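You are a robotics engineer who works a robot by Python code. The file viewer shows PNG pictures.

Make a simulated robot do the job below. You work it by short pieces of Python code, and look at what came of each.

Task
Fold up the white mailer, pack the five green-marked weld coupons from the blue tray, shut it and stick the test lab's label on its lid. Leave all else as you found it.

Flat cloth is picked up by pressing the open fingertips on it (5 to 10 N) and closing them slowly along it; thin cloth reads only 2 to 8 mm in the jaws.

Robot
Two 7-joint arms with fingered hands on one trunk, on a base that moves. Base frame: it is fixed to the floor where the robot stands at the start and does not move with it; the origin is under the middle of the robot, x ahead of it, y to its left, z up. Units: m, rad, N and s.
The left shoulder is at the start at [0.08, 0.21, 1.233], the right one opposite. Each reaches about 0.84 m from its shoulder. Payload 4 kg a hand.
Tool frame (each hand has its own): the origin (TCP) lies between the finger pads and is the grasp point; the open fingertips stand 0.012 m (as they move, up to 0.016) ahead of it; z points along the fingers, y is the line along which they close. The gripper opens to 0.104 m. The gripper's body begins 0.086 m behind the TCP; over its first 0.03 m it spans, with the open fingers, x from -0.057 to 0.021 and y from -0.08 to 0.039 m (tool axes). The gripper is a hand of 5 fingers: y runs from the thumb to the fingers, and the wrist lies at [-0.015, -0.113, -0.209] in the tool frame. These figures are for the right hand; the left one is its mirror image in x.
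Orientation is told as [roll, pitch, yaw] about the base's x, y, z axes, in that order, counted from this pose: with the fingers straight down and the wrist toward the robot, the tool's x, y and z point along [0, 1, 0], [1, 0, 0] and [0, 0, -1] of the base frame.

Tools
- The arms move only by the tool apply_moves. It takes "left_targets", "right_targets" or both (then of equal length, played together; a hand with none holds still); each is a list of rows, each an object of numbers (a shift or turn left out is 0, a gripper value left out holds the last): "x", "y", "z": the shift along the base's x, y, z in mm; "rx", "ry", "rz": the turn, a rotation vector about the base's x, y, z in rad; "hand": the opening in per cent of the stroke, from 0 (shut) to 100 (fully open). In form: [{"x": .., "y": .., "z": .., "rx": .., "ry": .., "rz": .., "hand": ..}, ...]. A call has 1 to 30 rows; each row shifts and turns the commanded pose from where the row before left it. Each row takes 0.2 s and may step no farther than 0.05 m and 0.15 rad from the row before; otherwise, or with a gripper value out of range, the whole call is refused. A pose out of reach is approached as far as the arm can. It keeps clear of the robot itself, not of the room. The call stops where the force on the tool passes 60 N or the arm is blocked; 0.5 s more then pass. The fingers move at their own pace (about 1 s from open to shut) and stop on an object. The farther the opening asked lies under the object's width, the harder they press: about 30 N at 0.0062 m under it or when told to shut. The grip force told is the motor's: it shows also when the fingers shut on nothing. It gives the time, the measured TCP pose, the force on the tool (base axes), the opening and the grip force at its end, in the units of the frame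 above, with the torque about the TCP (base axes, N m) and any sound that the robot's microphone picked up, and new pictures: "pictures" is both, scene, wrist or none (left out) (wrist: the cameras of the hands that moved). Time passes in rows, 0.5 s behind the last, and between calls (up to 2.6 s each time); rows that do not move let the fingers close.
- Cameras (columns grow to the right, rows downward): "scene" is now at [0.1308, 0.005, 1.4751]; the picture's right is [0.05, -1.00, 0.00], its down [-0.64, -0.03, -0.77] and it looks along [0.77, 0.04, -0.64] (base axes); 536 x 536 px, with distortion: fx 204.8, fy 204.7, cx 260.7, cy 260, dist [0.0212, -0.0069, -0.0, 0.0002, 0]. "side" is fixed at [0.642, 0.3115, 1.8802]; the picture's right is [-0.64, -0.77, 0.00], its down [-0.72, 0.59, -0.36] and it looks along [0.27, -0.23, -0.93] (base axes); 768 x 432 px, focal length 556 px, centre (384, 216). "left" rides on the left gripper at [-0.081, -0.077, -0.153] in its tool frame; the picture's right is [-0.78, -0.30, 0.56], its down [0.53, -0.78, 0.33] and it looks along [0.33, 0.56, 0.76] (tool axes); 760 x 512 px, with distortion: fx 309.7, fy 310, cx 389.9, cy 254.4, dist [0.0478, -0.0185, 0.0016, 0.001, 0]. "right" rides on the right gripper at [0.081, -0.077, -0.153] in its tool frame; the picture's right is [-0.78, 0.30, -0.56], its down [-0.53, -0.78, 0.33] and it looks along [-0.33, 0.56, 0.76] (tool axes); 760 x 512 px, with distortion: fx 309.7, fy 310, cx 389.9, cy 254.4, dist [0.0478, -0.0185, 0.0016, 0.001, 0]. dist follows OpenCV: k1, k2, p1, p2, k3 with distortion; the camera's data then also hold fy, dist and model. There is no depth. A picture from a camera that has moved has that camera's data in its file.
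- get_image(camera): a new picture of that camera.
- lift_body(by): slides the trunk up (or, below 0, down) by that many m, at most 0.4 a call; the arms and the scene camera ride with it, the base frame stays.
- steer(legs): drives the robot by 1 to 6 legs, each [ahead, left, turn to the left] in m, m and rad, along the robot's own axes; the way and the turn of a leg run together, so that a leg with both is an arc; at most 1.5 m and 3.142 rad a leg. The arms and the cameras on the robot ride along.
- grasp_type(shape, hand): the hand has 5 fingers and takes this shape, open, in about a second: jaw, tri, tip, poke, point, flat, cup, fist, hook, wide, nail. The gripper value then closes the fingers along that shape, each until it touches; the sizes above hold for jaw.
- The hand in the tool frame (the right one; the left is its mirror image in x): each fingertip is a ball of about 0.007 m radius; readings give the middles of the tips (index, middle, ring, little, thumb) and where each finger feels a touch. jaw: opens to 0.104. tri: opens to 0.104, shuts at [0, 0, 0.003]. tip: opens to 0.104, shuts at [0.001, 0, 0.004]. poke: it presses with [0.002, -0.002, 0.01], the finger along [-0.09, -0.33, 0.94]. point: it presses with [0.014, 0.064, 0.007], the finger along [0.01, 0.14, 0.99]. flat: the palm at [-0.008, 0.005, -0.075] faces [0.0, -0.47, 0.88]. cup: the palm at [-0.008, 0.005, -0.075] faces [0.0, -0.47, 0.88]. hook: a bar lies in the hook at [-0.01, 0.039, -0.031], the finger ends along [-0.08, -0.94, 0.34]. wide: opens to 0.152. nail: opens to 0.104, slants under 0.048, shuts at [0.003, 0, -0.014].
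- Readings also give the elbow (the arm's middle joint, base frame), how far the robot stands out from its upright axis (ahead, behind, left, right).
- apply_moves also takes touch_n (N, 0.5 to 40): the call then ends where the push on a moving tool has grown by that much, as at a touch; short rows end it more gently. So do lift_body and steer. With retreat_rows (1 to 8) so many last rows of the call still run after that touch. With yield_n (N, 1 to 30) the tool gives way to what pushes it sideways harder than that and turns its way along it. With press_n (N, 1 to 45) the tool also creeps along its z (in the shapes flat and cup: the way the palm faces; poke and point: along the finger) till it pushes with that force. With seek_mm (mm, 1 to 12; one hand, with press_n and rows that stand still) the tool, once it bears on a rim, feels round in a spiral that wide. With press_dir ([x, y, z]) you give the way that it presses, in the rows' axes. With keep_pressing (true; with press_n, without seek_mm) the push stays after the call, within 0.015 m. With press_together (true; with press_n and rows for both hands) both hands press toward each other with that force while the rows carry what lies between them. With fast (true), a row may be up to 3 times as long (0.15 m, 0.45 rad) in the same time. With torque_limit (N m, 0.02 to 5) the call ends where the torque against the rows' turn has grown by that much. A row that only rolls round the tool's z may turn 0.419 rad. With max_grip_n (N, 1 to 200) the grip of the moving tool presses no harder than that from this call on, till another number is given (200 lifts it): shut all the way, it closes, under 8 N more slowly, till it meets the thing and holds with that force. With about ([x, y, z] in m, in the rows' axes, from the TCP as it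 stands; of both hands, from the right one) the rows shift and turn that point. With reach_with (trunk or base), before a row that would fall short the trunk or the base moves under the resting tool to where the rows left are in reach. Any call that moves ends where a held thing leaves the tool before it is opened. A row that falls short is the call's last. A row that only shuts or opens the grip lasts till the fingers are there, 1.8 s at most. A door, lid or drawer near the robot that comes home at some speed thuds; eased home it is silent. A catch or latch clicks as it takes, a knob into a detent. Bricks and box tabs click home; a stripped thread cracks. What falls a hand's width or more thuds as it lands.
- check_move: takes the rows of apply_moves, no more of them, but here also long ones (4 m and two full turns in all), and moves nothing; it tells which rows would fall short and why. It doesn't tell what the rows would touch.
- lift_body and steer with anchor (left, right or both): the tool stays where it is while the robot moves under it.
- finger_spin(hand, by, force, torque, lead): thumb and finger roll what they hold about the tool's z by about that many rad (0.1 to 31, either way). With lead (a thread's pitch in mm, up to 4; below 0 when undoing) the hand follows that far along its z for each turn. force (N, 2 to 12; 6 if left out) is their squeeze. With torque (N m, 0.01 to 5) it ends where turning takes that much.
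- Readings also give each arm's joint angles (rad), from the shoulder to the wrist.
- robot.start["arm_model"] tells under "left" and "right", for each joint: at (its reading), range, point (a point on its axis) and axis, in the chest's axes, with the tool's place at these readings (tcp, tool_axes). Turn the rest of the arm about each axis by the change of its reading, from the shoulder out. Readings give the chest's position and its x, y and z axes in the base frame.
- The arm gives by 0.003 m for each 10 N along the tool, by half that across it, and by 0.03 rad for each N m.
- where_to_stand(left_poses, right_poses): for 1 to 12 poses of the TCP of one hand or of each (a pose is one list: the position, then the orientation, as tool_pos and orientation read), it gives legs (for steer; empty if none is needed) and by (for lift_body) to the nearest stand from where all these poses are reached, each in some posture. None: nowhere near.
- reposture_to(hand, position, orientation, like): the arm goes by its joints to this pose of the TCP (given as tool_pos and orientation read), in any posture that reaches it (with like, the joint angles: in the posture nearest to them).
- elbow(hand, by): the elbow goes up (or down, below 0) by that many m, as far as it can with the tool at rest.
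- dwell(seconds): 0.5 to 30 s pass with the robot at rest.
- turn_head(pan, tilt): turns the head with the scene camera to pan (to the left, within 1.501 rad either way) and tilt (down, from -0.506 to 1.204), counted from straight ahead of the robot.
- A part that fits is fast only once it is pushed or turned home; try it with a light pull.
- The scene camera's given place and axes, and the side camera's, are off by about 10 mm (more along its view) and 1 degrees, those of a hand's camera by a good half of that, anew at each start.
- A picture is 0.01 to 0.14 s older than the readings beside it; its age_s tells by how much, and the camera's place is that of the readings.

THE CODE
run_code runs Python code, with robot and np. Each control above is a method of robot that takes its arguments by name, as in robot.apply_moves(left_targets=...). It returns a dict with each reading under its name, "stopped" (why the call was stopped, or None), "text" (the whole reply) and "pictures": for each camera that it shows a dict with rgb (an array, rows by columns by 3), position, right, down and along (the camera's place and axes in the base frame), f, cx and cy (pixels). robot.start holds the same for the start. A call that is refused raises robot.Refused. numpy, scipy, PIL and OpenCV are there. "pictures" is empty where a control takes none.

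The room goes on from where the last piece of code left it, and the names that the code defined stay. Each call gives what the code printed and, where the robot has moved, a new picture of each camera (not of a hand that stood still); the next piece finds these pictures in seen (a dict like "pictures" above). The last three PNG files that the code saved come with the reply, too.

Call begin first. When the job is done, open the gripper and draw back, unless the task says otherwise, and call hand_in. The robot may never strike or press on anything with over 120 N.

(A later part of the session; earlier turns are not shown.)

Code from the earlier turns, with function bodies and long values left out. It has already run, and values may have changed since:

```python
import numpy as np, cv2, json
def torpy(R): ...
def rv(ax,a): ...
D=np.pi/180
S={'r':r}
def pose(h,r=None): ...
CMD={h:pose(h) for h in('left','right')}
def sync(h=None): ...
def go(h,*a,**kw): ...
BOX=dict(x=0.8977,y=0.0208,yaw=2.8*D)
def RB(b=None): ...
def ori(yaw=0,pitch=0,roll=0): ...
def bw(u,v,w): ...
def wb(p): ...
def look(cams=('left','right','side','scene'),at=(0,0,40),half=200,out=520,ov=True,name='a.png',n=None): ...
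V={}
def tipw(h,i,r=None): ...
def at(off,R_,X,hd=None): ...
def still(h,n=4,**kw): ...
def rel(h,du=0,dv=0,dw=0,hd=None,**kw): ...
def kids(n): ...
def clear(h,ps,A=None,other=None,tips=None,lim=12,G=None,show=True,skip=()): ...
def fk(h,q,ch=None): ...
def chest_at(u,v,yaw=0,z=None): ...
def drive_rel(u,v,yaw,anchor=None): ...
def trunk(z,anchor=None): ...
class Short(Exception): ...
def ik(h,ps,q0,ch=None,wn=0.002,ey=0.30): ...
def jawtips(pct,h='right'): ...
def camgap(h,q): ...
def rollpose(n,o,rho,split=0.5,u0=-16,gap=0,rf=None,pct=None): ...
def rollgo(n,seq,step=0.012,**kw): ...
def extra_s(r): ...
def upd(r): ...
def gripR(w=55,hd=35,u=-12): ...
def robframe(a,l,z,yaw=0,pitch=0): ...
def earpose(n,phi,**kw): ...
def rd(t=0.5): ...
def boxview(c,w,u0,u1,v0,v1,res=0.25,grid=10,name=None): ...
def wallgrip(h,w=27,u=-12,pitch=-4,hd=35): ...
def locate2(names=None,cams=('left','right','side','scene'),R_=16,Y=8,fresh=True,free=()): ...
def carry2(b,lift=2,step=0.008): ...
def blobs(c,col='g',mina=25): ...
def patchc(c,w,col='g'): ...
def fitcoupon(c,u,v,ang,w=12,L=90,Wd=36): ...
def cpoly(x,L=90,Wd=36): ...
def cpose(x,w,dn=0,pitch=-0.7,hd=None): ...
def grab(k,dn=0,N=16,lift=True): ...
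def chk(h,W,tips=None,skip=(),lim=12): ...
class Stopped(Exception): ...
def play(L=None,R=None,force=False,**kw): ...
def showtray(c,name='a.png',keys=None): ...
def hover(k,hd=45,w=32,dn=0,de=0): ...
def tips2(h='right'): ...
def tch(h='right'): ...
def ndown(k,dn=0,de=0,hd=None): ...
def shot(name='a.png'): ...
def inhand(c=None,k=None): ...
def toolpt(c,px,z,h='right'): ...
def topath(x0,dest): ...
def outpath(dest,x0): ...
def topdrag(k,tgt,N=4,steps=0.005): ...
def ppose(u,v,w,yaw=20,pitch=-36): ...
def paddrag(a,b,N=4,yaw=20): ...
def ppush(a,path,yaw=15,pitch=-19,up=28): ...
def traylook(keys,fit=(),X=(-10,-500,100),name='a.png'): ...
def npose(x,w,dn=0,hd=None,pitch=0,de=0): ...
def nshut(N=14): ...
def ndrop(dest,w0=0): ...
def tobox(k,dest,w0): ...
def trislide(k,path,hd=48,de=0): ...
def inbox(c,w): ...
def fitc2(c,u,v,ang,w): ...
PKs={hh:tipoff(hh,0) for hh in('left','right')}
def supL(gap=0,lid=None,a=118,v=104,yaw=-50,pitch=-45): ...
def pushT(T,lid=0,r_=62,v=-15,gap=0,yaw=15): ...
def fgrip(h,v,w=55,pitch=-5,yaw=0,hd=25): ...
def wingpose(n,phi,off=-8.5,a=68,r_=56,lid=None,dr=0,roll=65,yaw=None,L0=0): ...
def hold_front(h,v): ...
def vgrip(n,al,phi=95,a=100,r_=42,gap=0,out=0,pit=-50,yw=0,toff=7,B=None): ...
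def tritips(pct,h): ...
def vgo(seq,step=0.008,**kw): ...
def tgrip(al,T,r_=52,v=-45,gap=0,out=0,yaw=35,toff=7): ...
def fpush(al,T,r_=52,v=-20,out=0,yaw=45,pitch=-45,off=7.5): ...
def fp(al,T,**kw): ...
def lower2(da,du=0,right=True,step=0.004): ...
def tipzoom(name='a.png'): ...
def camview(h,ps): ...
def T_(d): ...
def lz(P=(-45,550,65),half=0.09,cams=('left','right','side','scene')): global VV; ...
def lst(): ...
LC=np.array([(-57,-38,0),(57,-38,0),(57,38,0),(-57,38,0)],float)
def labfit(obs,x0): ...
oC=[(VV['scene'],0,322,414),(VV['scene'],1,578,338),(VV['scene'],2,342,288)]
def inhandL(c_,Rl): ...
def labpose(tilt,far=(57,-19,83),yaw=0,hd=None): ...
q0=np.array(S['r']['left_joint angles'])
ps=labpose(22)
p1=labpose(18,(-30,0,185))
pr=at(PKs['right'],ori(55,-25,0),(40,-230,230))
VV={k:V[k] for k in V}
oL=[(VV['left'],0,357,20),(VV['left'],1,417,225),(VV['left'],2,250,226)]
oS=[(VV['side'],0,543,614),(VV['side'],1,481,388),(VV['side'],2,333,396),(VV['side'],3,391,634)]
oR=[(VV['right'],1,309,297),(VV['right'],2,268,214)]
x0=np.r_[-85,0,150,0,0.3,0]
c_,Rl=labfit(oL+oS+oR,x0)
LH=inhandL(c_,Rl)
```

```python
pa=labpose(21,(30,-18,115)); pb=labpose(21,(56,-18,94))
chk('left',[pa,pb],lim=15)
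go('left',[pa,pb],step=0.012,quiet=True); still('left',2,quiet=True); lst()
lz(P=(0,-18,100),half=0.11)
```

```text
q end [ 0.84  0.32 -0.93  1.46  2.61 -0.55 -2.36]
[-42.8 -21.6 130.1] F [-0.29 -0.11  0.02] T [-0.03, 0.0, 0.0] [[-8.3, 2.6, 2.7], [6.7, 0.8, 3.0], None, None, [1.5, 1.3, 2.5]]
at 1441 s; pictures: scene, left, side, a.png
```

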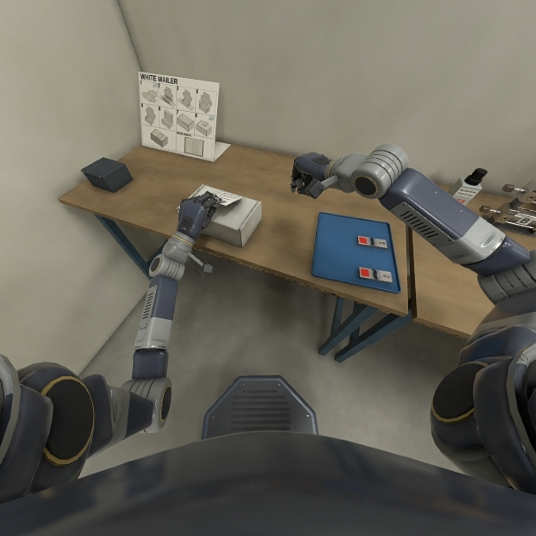

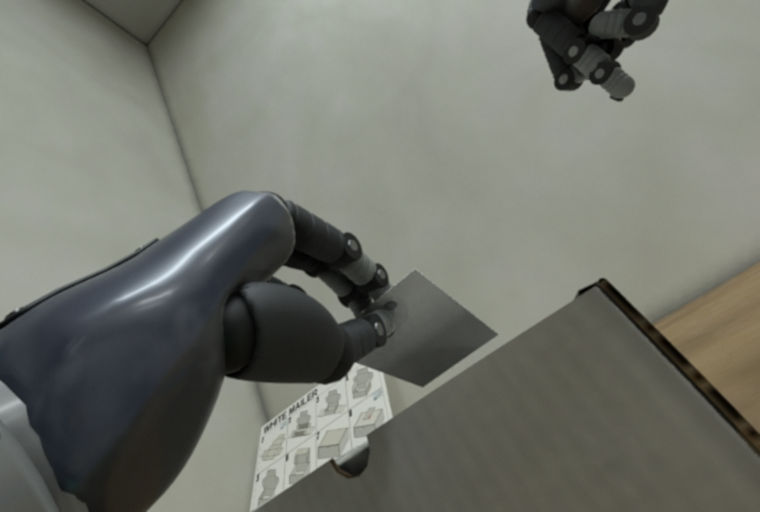

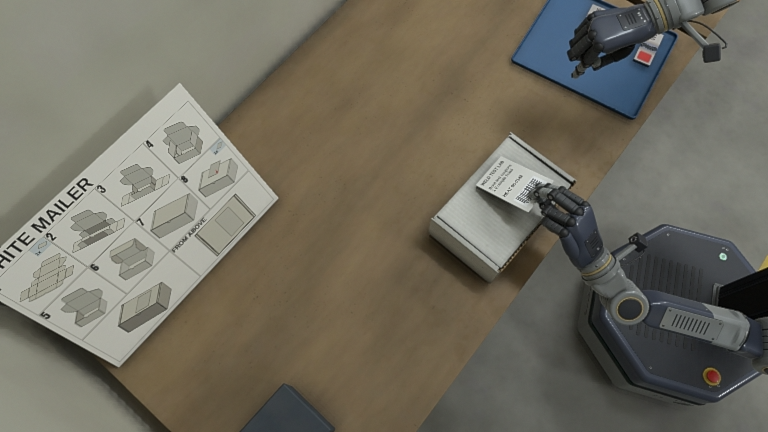

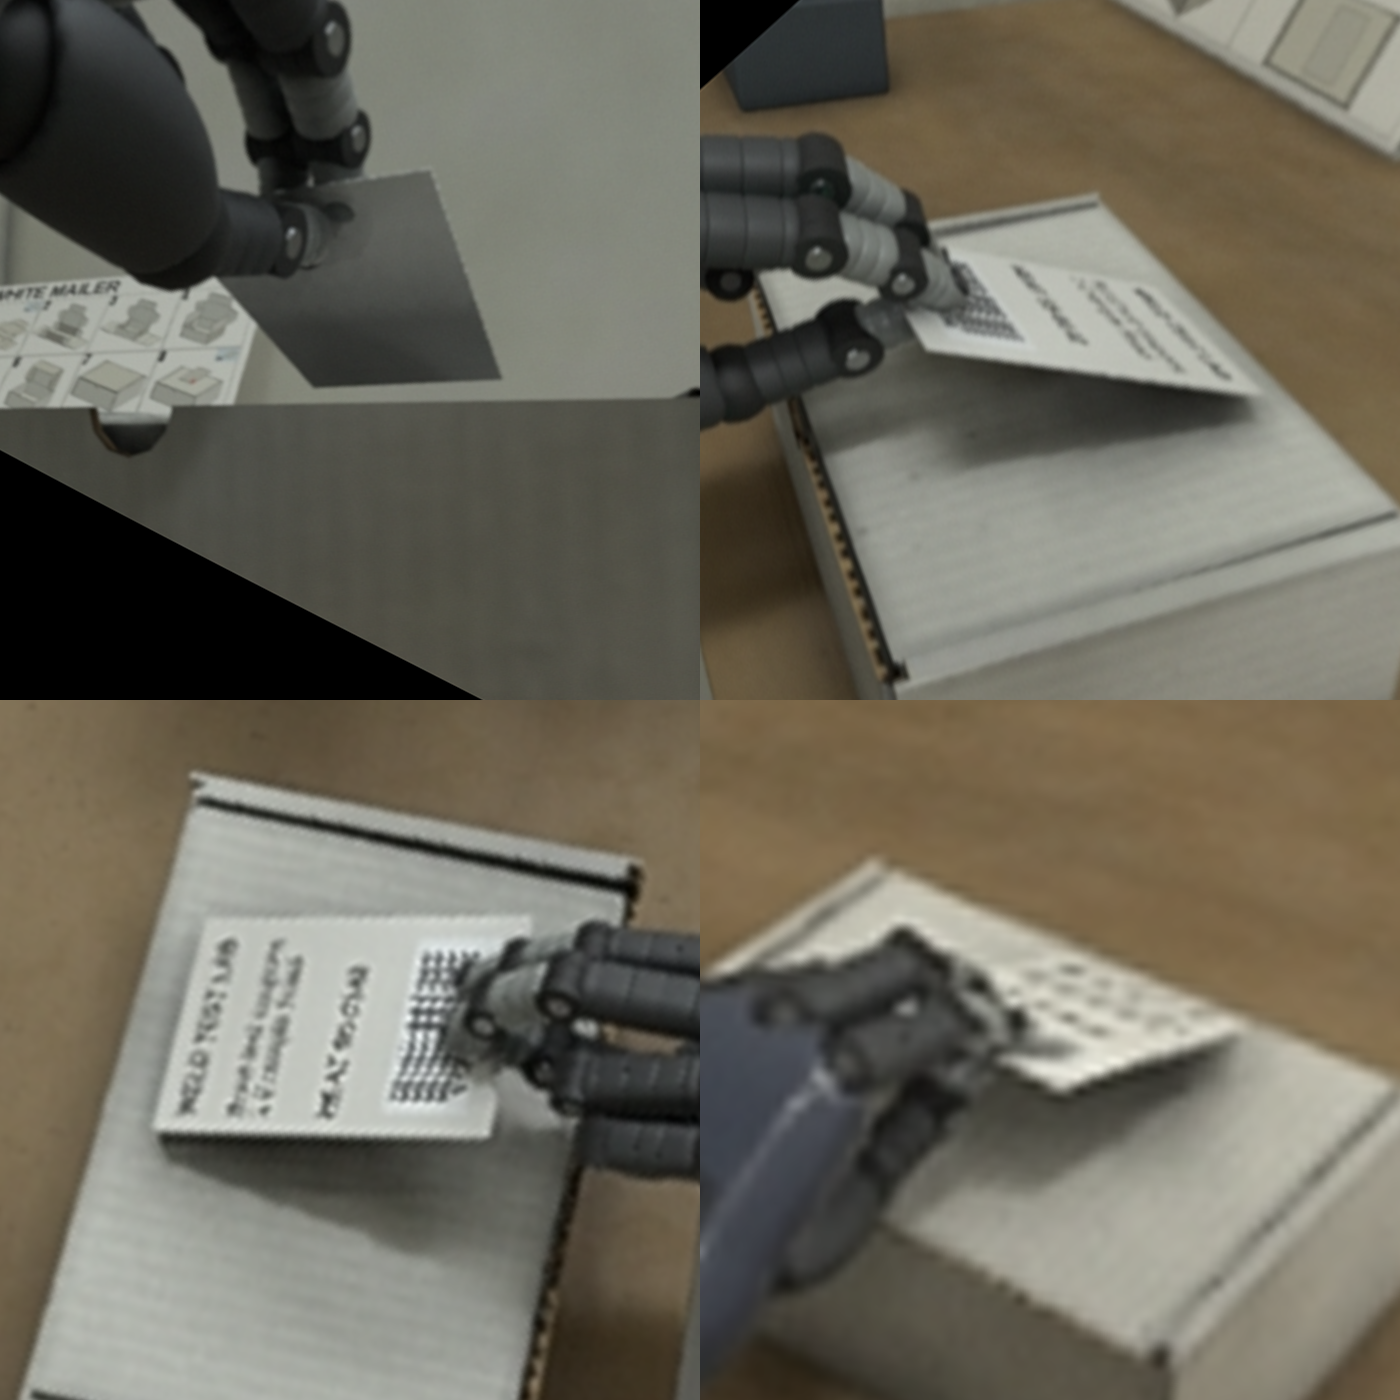

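```python
oL=[(VV['left'],0,430,171),(VV['left'],1,502,378),(VV['left'],2,315,387)]
oS=[(VV['side'],0,532,215),(VV['side'],1,208,216),(VV['side'],2,153,431),(VV['side'],3,490,436)]
oR=[(VV['right'],0,224,350),(VV['right'],1,559,396),(VV['right'],2,456,284)]
x0=np.r_[0,-18,115,0,0.36,0]
labfit(oL,x0); labfit(oS,x0); labfit(oL+oR,x0)
c_,Rl=labfit(oL+oS+oR,x0); LH=inhandL(c_,Rl); print(np.round(LC@Rl.T+c_,1))
print('rear left',T_({'right':(397,194),'scene':(176,158)}))
print('front right',T_({'right':(197,684),'side':(638,162),'scene':(466,662)}))
print('thumb IP',T_({'left':(292,238),'right':(158,358)}))
print('thumb MCP low',T_({'left':(165,288),'right':(35,420)}))
```

```text
label c [  6.  -18.1 114.3] rpy [-1.5 21.8  0.2] res [0. 0. 0.]
label c [  3.1 -20.8 112.2] rpy [-2.3 22.3  0.4] res [0.2 0.2 0.2 0.2]
label c [  2.3 -18.9 113.7] rpy [-0.9 21.5  0.3] res [0.5 0.6 1.2 0.8 2.3 0.4]
label c [  2.4 -19.  113.8] rpy [-0.9 21.5  0.3] res [0.5 0.7 1.2 0.9 0.5 0.1 0.6 0.7 2.4 0.4]
[[-50.2 -57.2 135.2]
 [ 55.8 -56.6  93.4]
 [ 55.   19.3  92.3]
 [-51.1  18.7 134.1]]
rear left (array([ 73.1, 115.2,  83.3]), [0.0003, 0.0003])
front right (array([ -75.9, -114.5,   82. ]), [0.0002, 0.0006, 0.0008])
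thumb IP (array([-62.3, -28.3, 118.5]), [0.0005, 0.0005])
thumb MCP low (array([-97.9, -20.4, 100.8]), [0.0005, 0.0005])
at 1441 s; pictures: none, as the robot has not moved
```

```python
p,R_=CMD['left']
R2=RB()@rv([1,0,0],0.9*D)@rv([0,0,1],-0.3*D)@RB().T@R_
go('left',(p+RB()@np.array([0.5,0.5,-7])/1000,R2,None),step=0.003,quiet=True); lst()
rel('left',0,0,-6,step=0.0015,quiet=True); still('left',3,quiet=True); lst()
lz(P=(0,-18,100),half=0.11)
```

```text
[-42.6 -22.3 122.6] F [ 0.08 -0.11 -0.4 ] T [0.0, -0.01, 0.01] [[-9.8, 3.6, 3.0], [6.6, 0.7, 2.7], None, None, [0.8, 0.9, 3.5]]
[-42.6 -21.5 117.1] F [-0.36 -0.32  0.21] T [-0.04, -0.04, 0.0] [[-8.3, 2.5, 3.2], [7.5, 0.5, 2.8], None, None, [0.3, 1.2, 3.0]]
at 1443 s; pictures: scene, left, side, a.png
```

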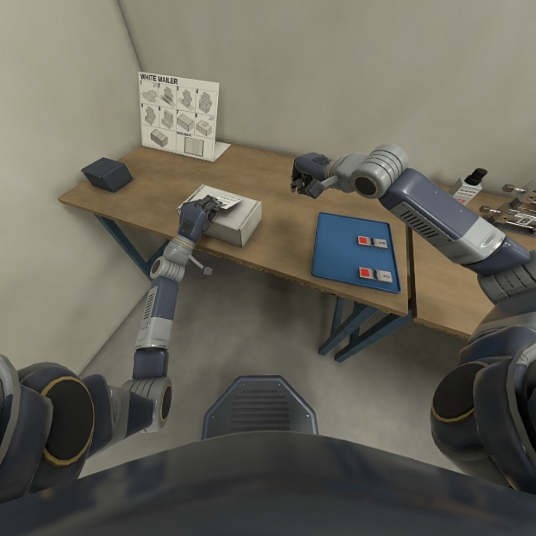

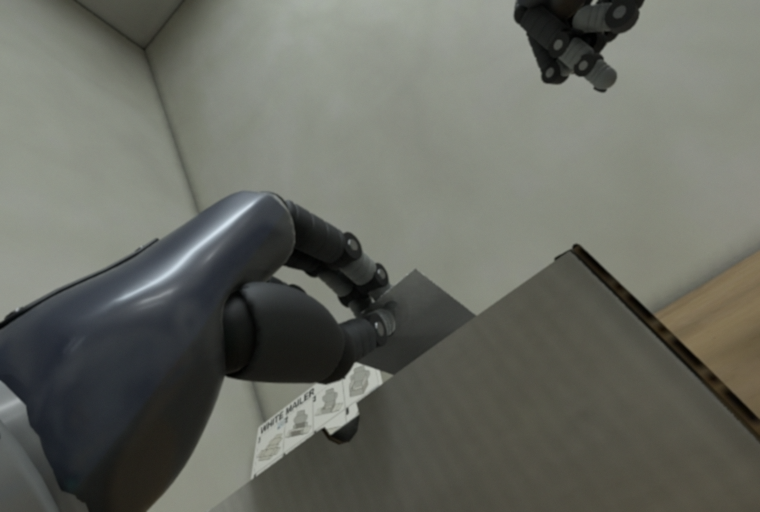

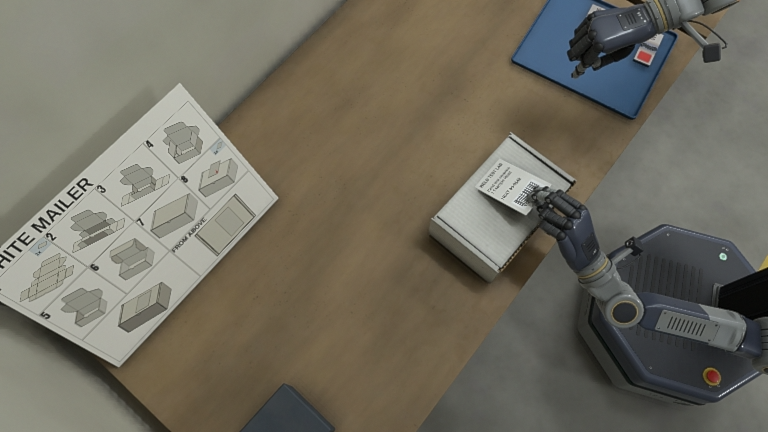

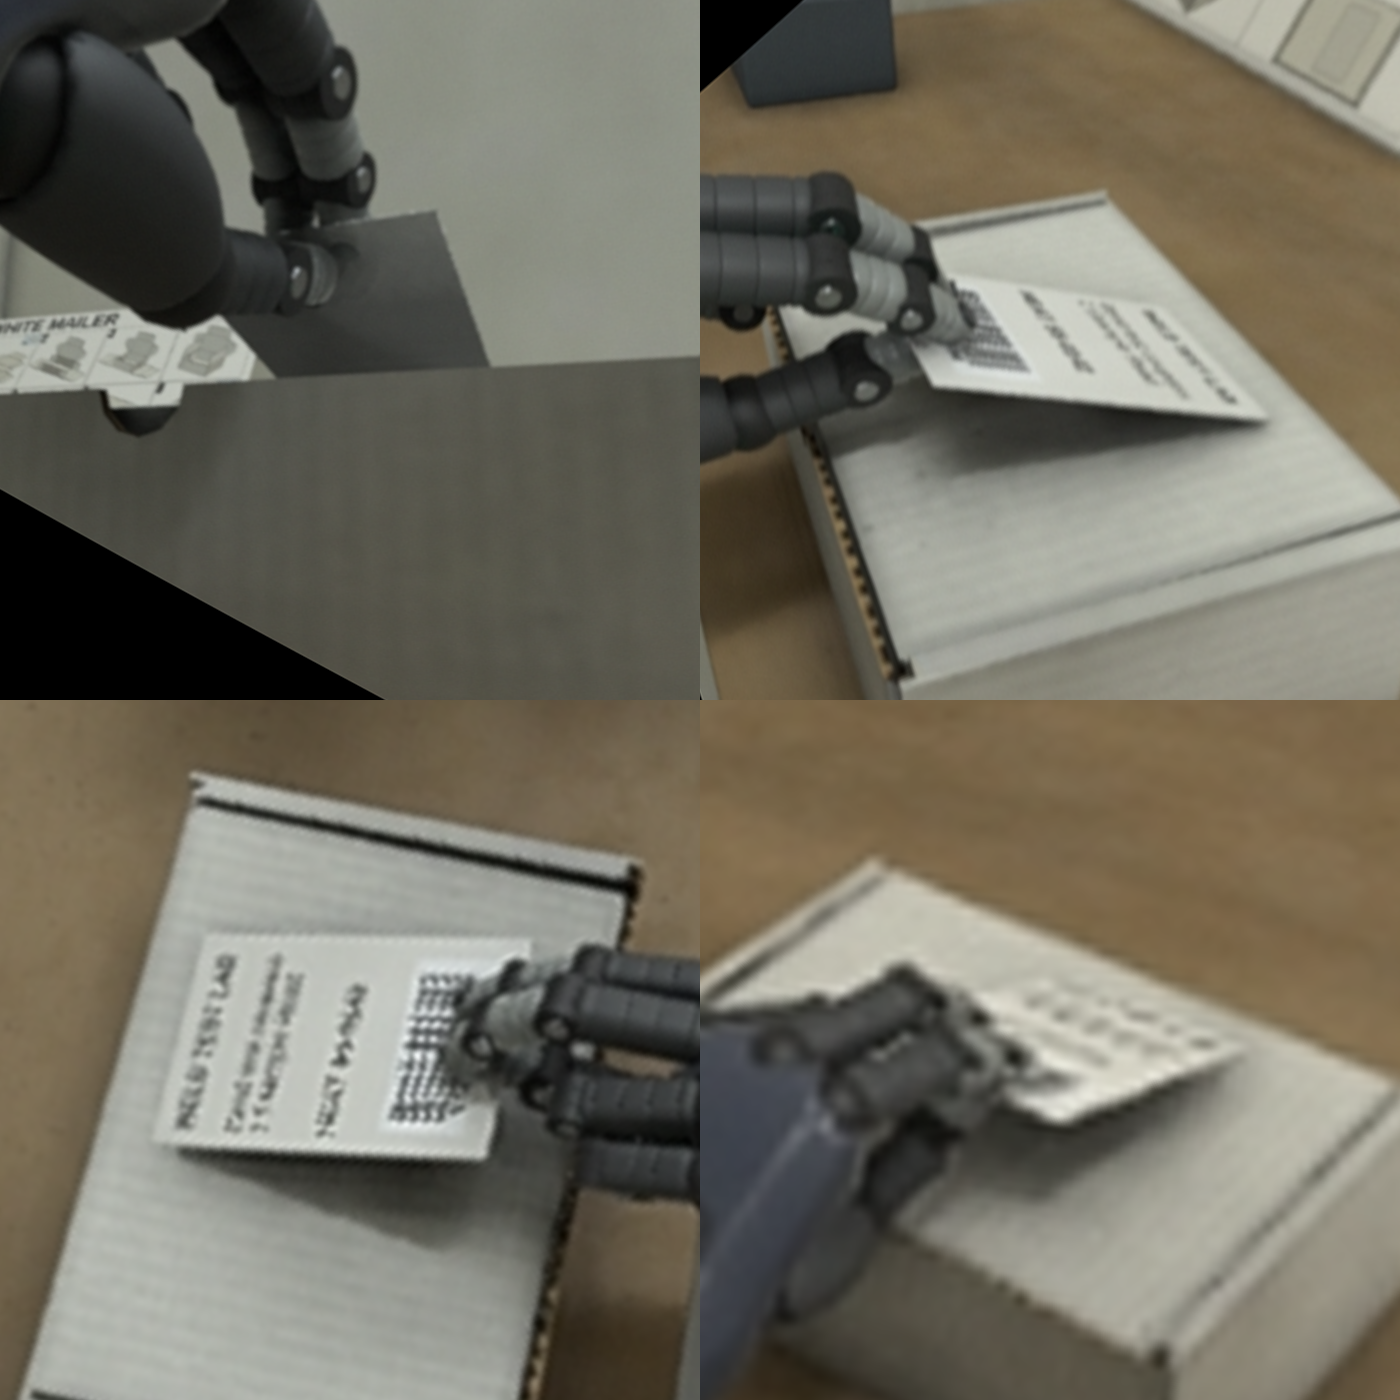

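```python
oS=[(VV['side'],0,531,240),(VV['side'],1,206,233),(VV['side'],2,153,443),(VV['side'],3,486,459)]
oR=[(VV['right'],0,232,386),(VV['right'],1,567,421),(VV['right'],2,463,306)]
c_,Rl=labfit(oS+oR+[(VV['left'],0,436,211)],x0); print(np.round(LC@Rl.T+c_,1))
p,R_=CMD['left']
go('left',[(p,R_,4),(p,R_,8),(p,R_,8),(p,R_,8)],quiet=True); lst(); print(S['r']['left_fingertips'],S['r']['left_width'])
lz(P=(0,-18,100),half=0.11)
```

```text
label c [  4.6 -18.9 102.9] rpy [-0.2 20.5  0.8] res [0.5 0.7 0.8 0.7 1.  0.8 0.7 0.8]
[[-48.2 -57.7 123. ]
 [ 58.6 -56.2  83.1]
 [ 57.4  19.8  82.8]
 [-49.4  18.3 122.8]]
[-42.6 -21.5 117.1] F [0.23 0.07 0.08] T [0.0, 0.01, -0.01] []
[[-0.0084, 0.0113, 0.0045], [0.0081, 0.0115, 0.0039], [0.0259, -0.0067, -0.0574], [0.037, -0.0082, -0.0632], [-0.0004, -0.012, 0.0033]] 0.0087
at 1445 s; pictures: scene, left, side, a.png
```

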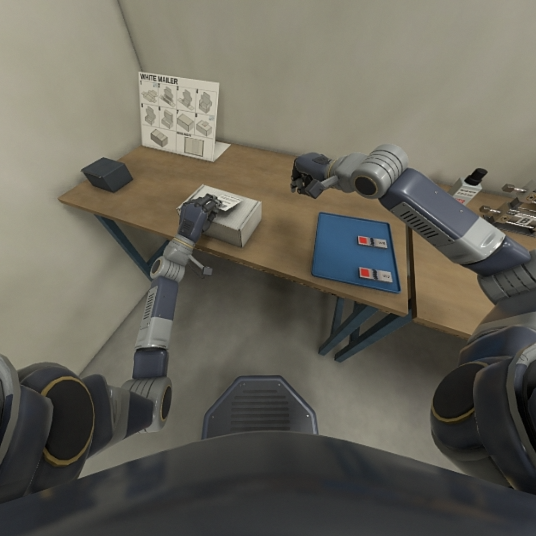

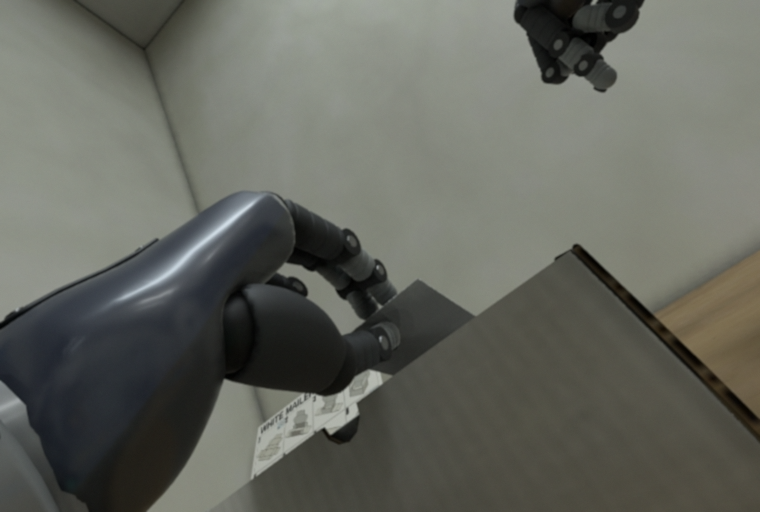

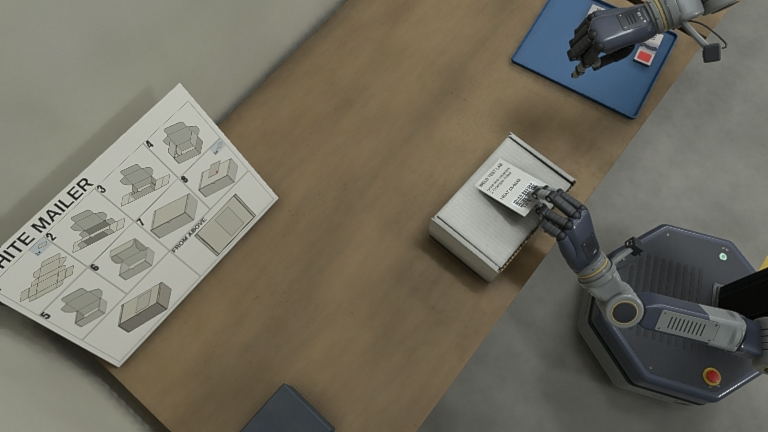

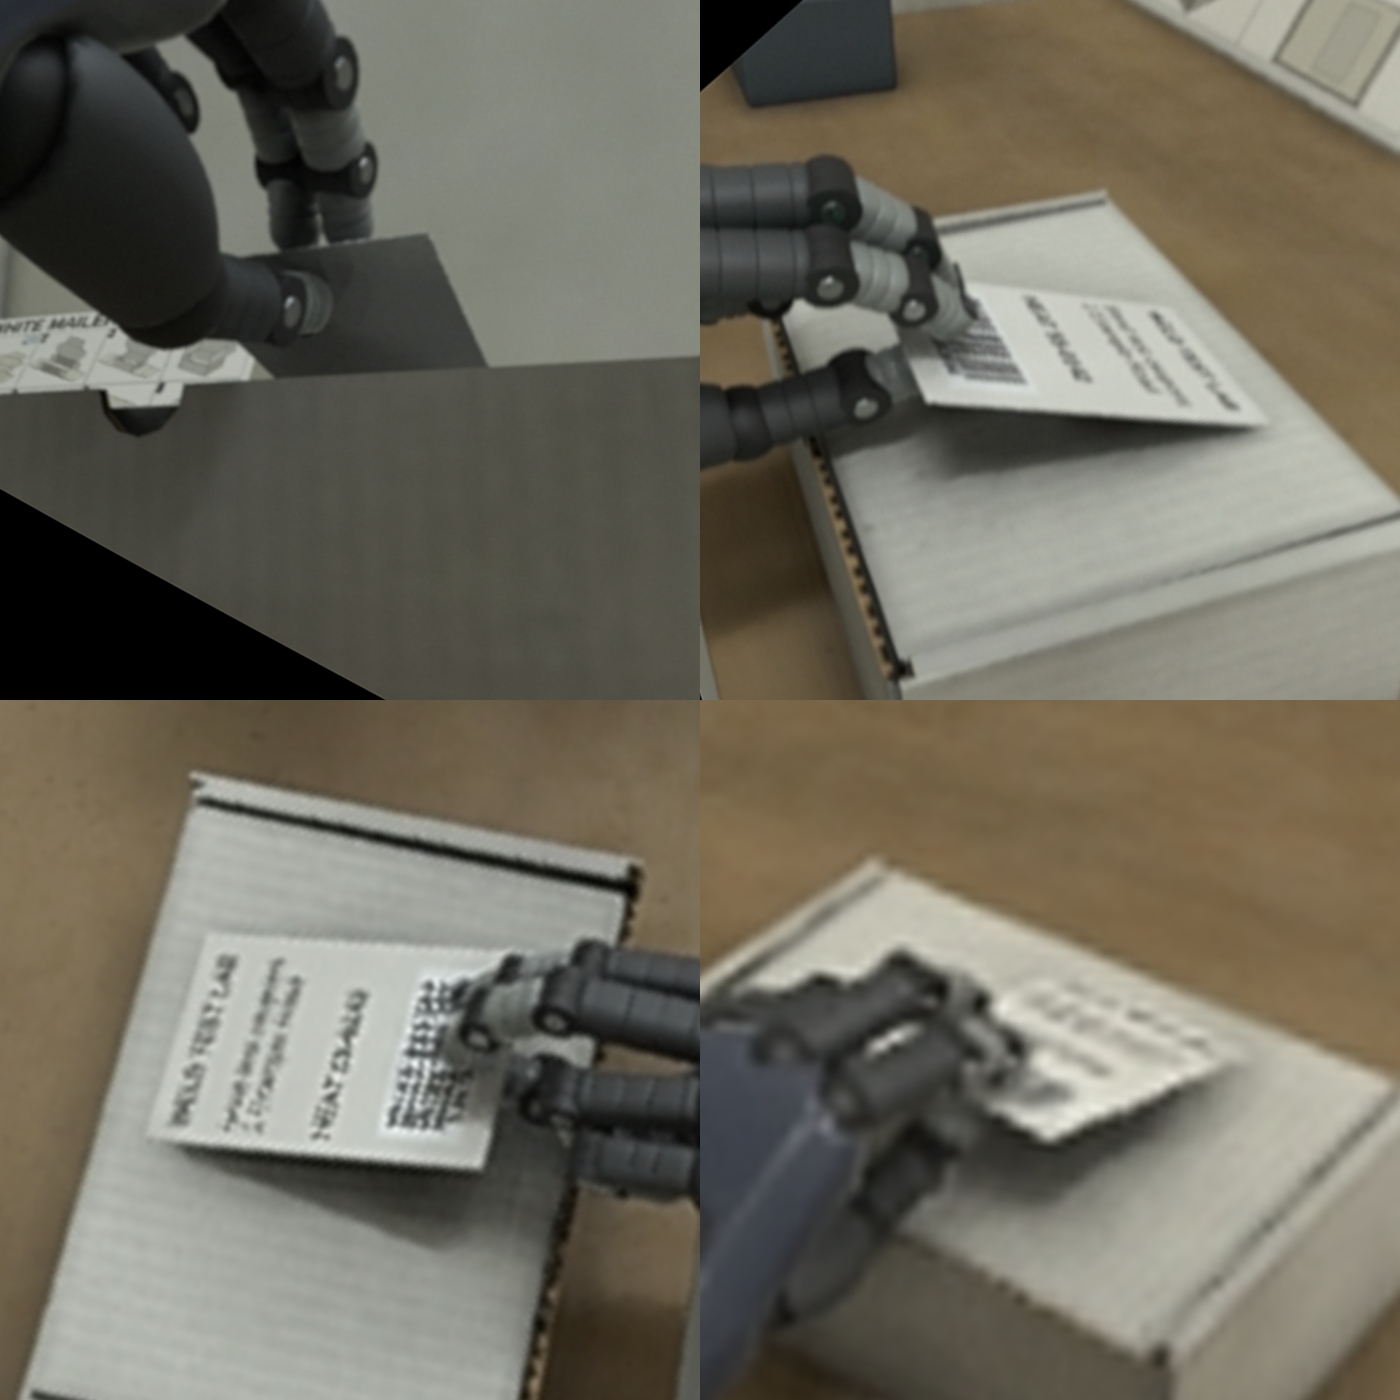

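```python
rel('left',-9,0,-4,step=0.0015,quiet=True); lst()
lz(P=(0,-18,100),half=0.11)
```

```text
[-50.4 -20.9 114. ] F [-0.02 -0.1   0.  ] T [0.03, 0.0, 0.0] []
at 1447 s; pictures: scene, left, side, a.png
```

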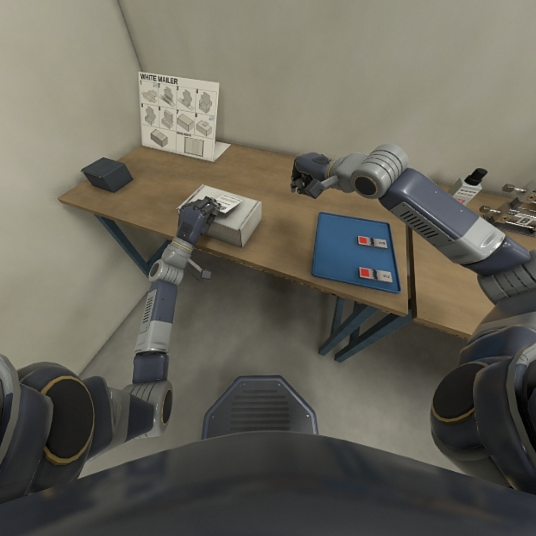

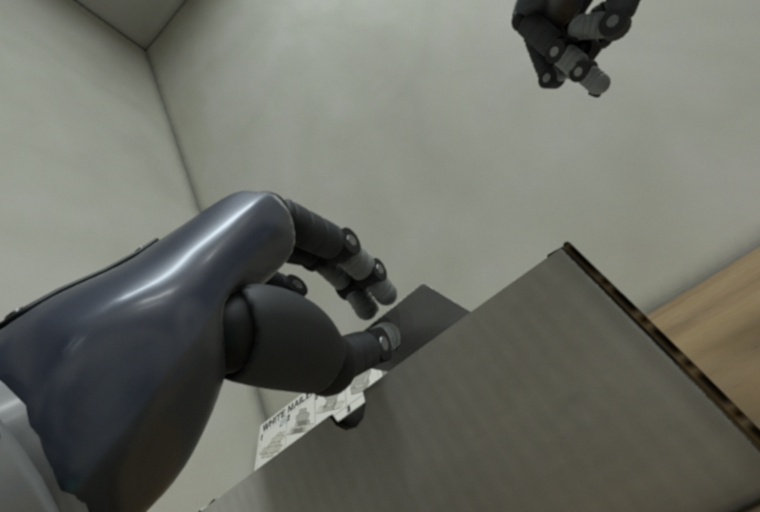

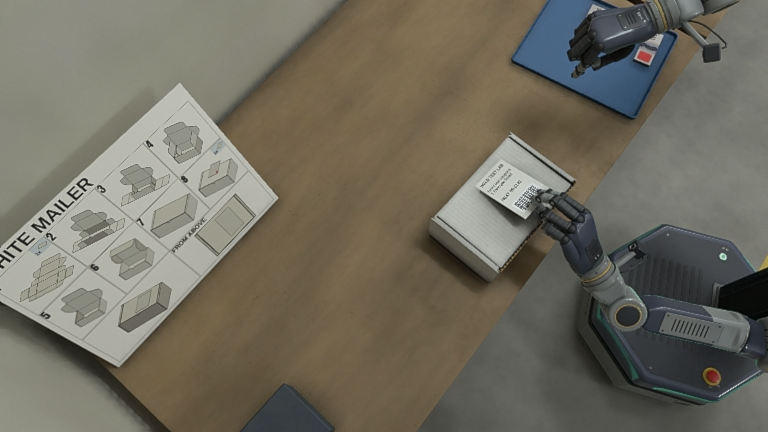

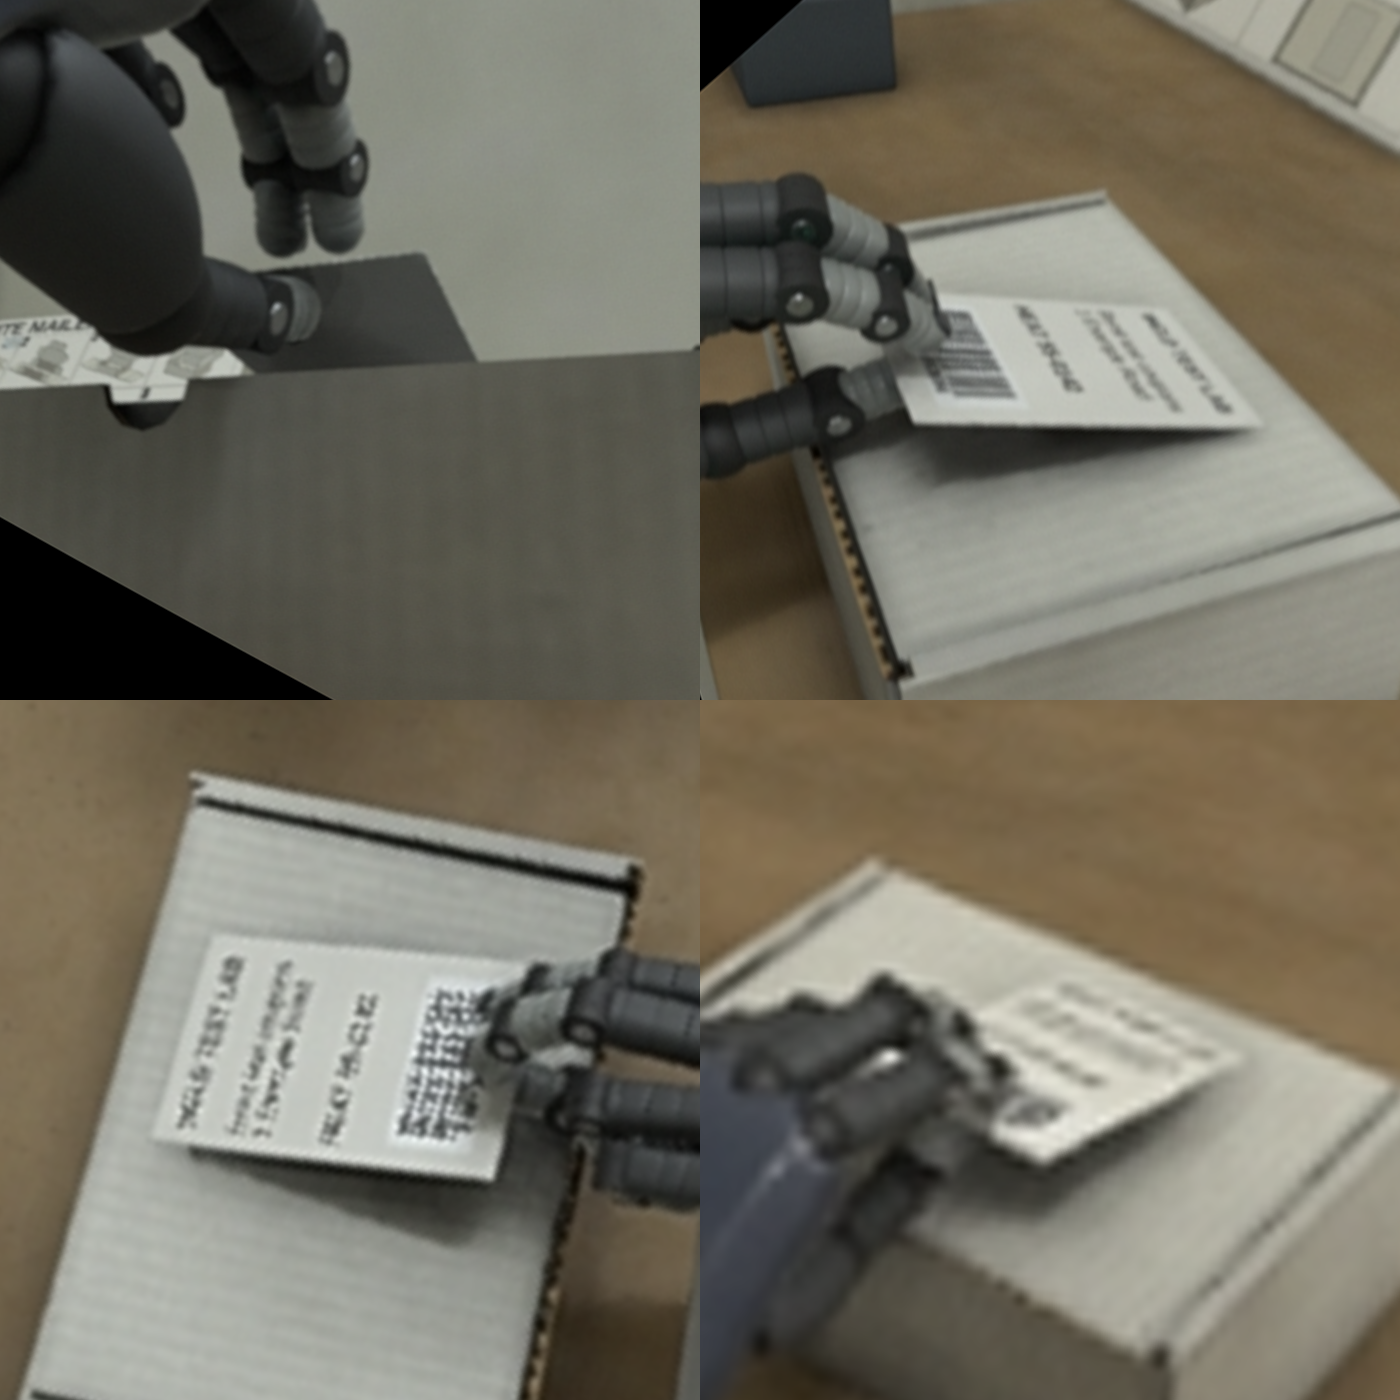

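```python
rel('left',-9,0,-4,step=0.0015,quiet=True); lst()
rel('left',-14,0,-1,step=0.002,quiet=True); lst()
lz(P=(0,-18,100),half=0.11)
```

```text
[-60.4 -19.9 108.1] F [0.94 0.15 0.2 ] T [0.0, -0.01, 0.01] []
[-74.3 -20.7 109.2] F [-0.15  0.94 -1.  ] T [0.0, 0.01, -0.01] []
at 1450 s; pictures: scene, left, side, a.png
```

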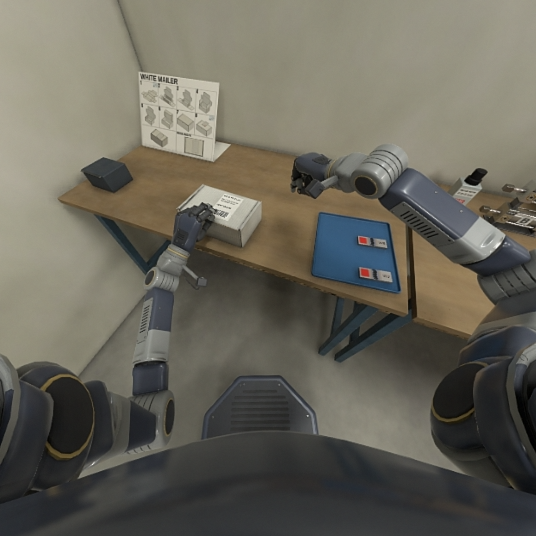

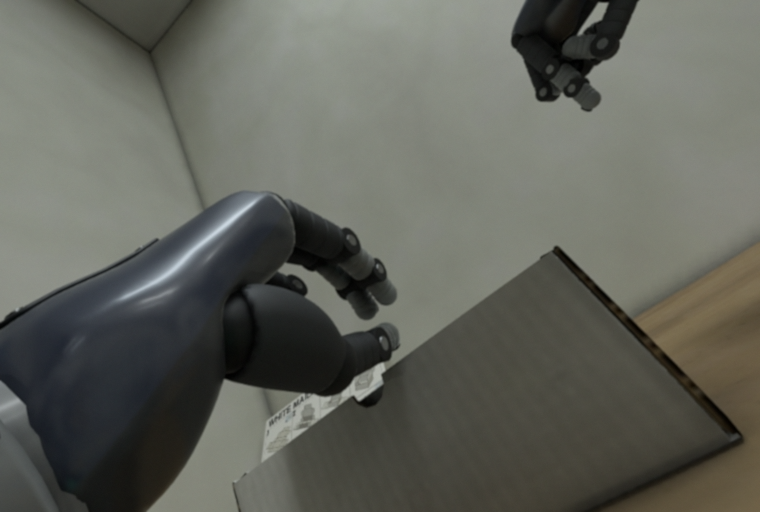

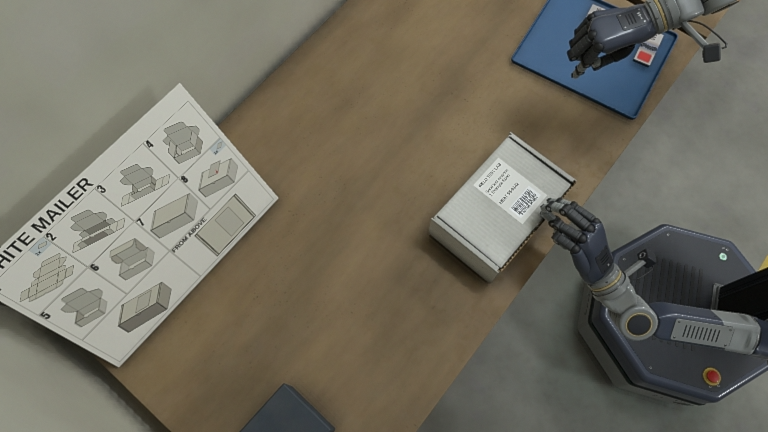

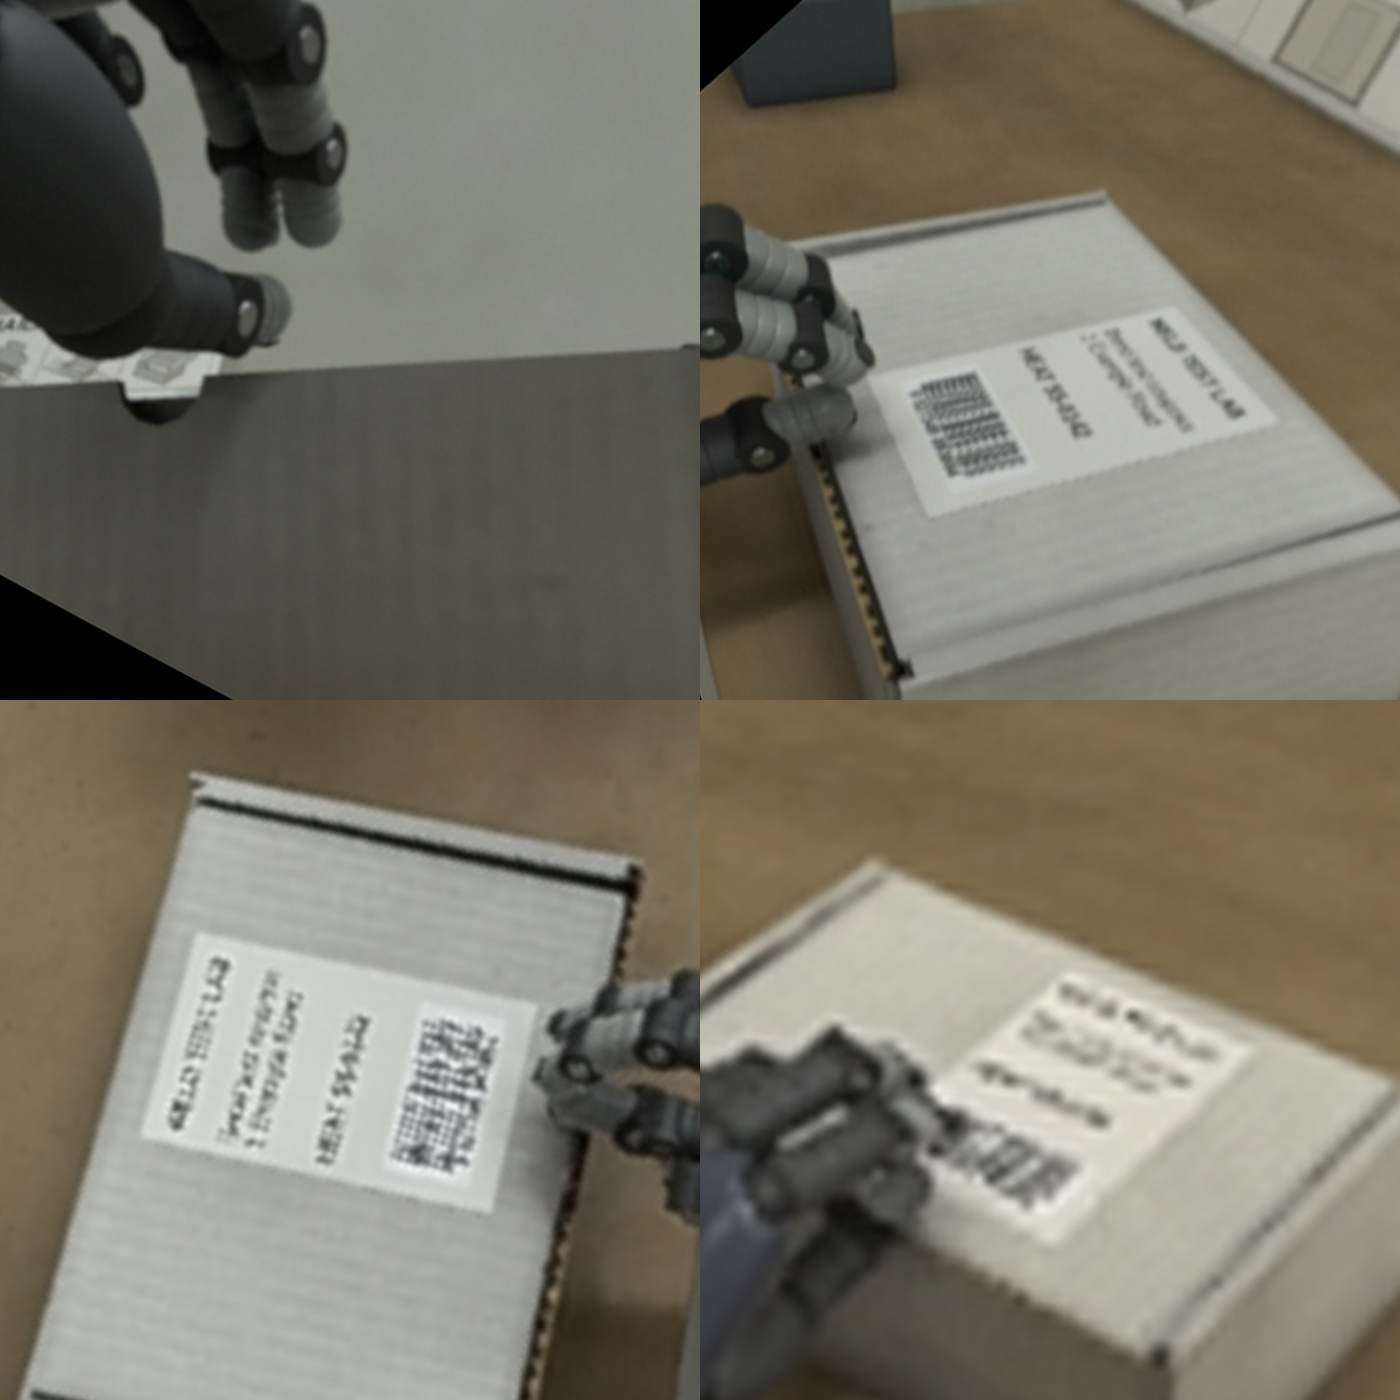

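```python
oS=[(VV['side'],0,539,303),(VV['side'],1,196,233),(VV['side'],2,141,435),(VV['side'],3,491,513)]
oR=[(VV['right'],0,229,517),(VV['right'],1,579,422),(VV['right'],2,472,306)]
c_,Rl=labfit(oS+oR,np.r_[0,-19,82,0,0,0]); print(np.round(LC@Rl.T+c_,1)); LAB0=(c_.copy(),Rl.copy())
rel('left',-40,0,25,step=0.01,quiet=True)
go('left',at((0,0,4),ori(10,-60,0),(-170,90,190),30),quiet=True)
RP=ori(60,-15,0)
w1=at(PKs['right'],RP,(4,-19,150)); w2=at(PKs['right'],RP,(4,-19,100))
chk('right',[w1,w2])
go('right',[w1,w2],step=0.02,quiet=True); still('right',2,quiet=True)
print(np.round(wb(tipw('right',0)),1),S['r']['right_joint angles'])
go('right',at(PKs['right'],RP,(4,-19,82)),step=0.002,touch_n=2.5); sync('right')
print(np.round(wb(tipw('right',0)),1),tch('right'))
```

```text
label c [  4.4 -19.8  81.4] rpy [-0.1 -1.4  0.5] res [0.6 0.6 0.7 0.3 0.6 0.3 0.3]
[[-52.3 -58.2  80.1]
 [ 61.7 -57.3  82.9]
 [ 61.1  18.7  82.7]
 [-52.9  17.8  80. ]]
   [  6. -19. 103.] 0.0001 117 {('idxT', 'lid'): 9}
q end [ 0.08  1.43 -1.45  1.04  0.99 -0.76  0.51]
[  3.9 -16.4 100.3] [0.072, 1.368, -1.349, 1.065, 0.911, -0.817, 0.475]
STOP: stopped in row 9 (right hand): the force on the tool changed by as much as was asked; the commanded pose now lies on the row's line, as far along as the tool got
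R p [ 0.8207 -0.1086  0.9426] o [ -0.2 -15.   69.4] F [0.5, 0.9, 0.7] w 0.0001 g 0.0
  | right_touch: [[0.0038, 0.0025, 0.0115], -, -, -, -]
  | right joints allow a turn about the tool's z of: [1.571, -1.047]
  | stopped in row 9 (right hand): the force on the tool changed by as much as was asked; the commanded pose now lies on the row's line, as far along as the tool got
[  3.4 -18.2  86.9] [[3.8, 2.5, 11.5], None, None, None, None]
at 1460 s; pictures: scene, right, left, side
```

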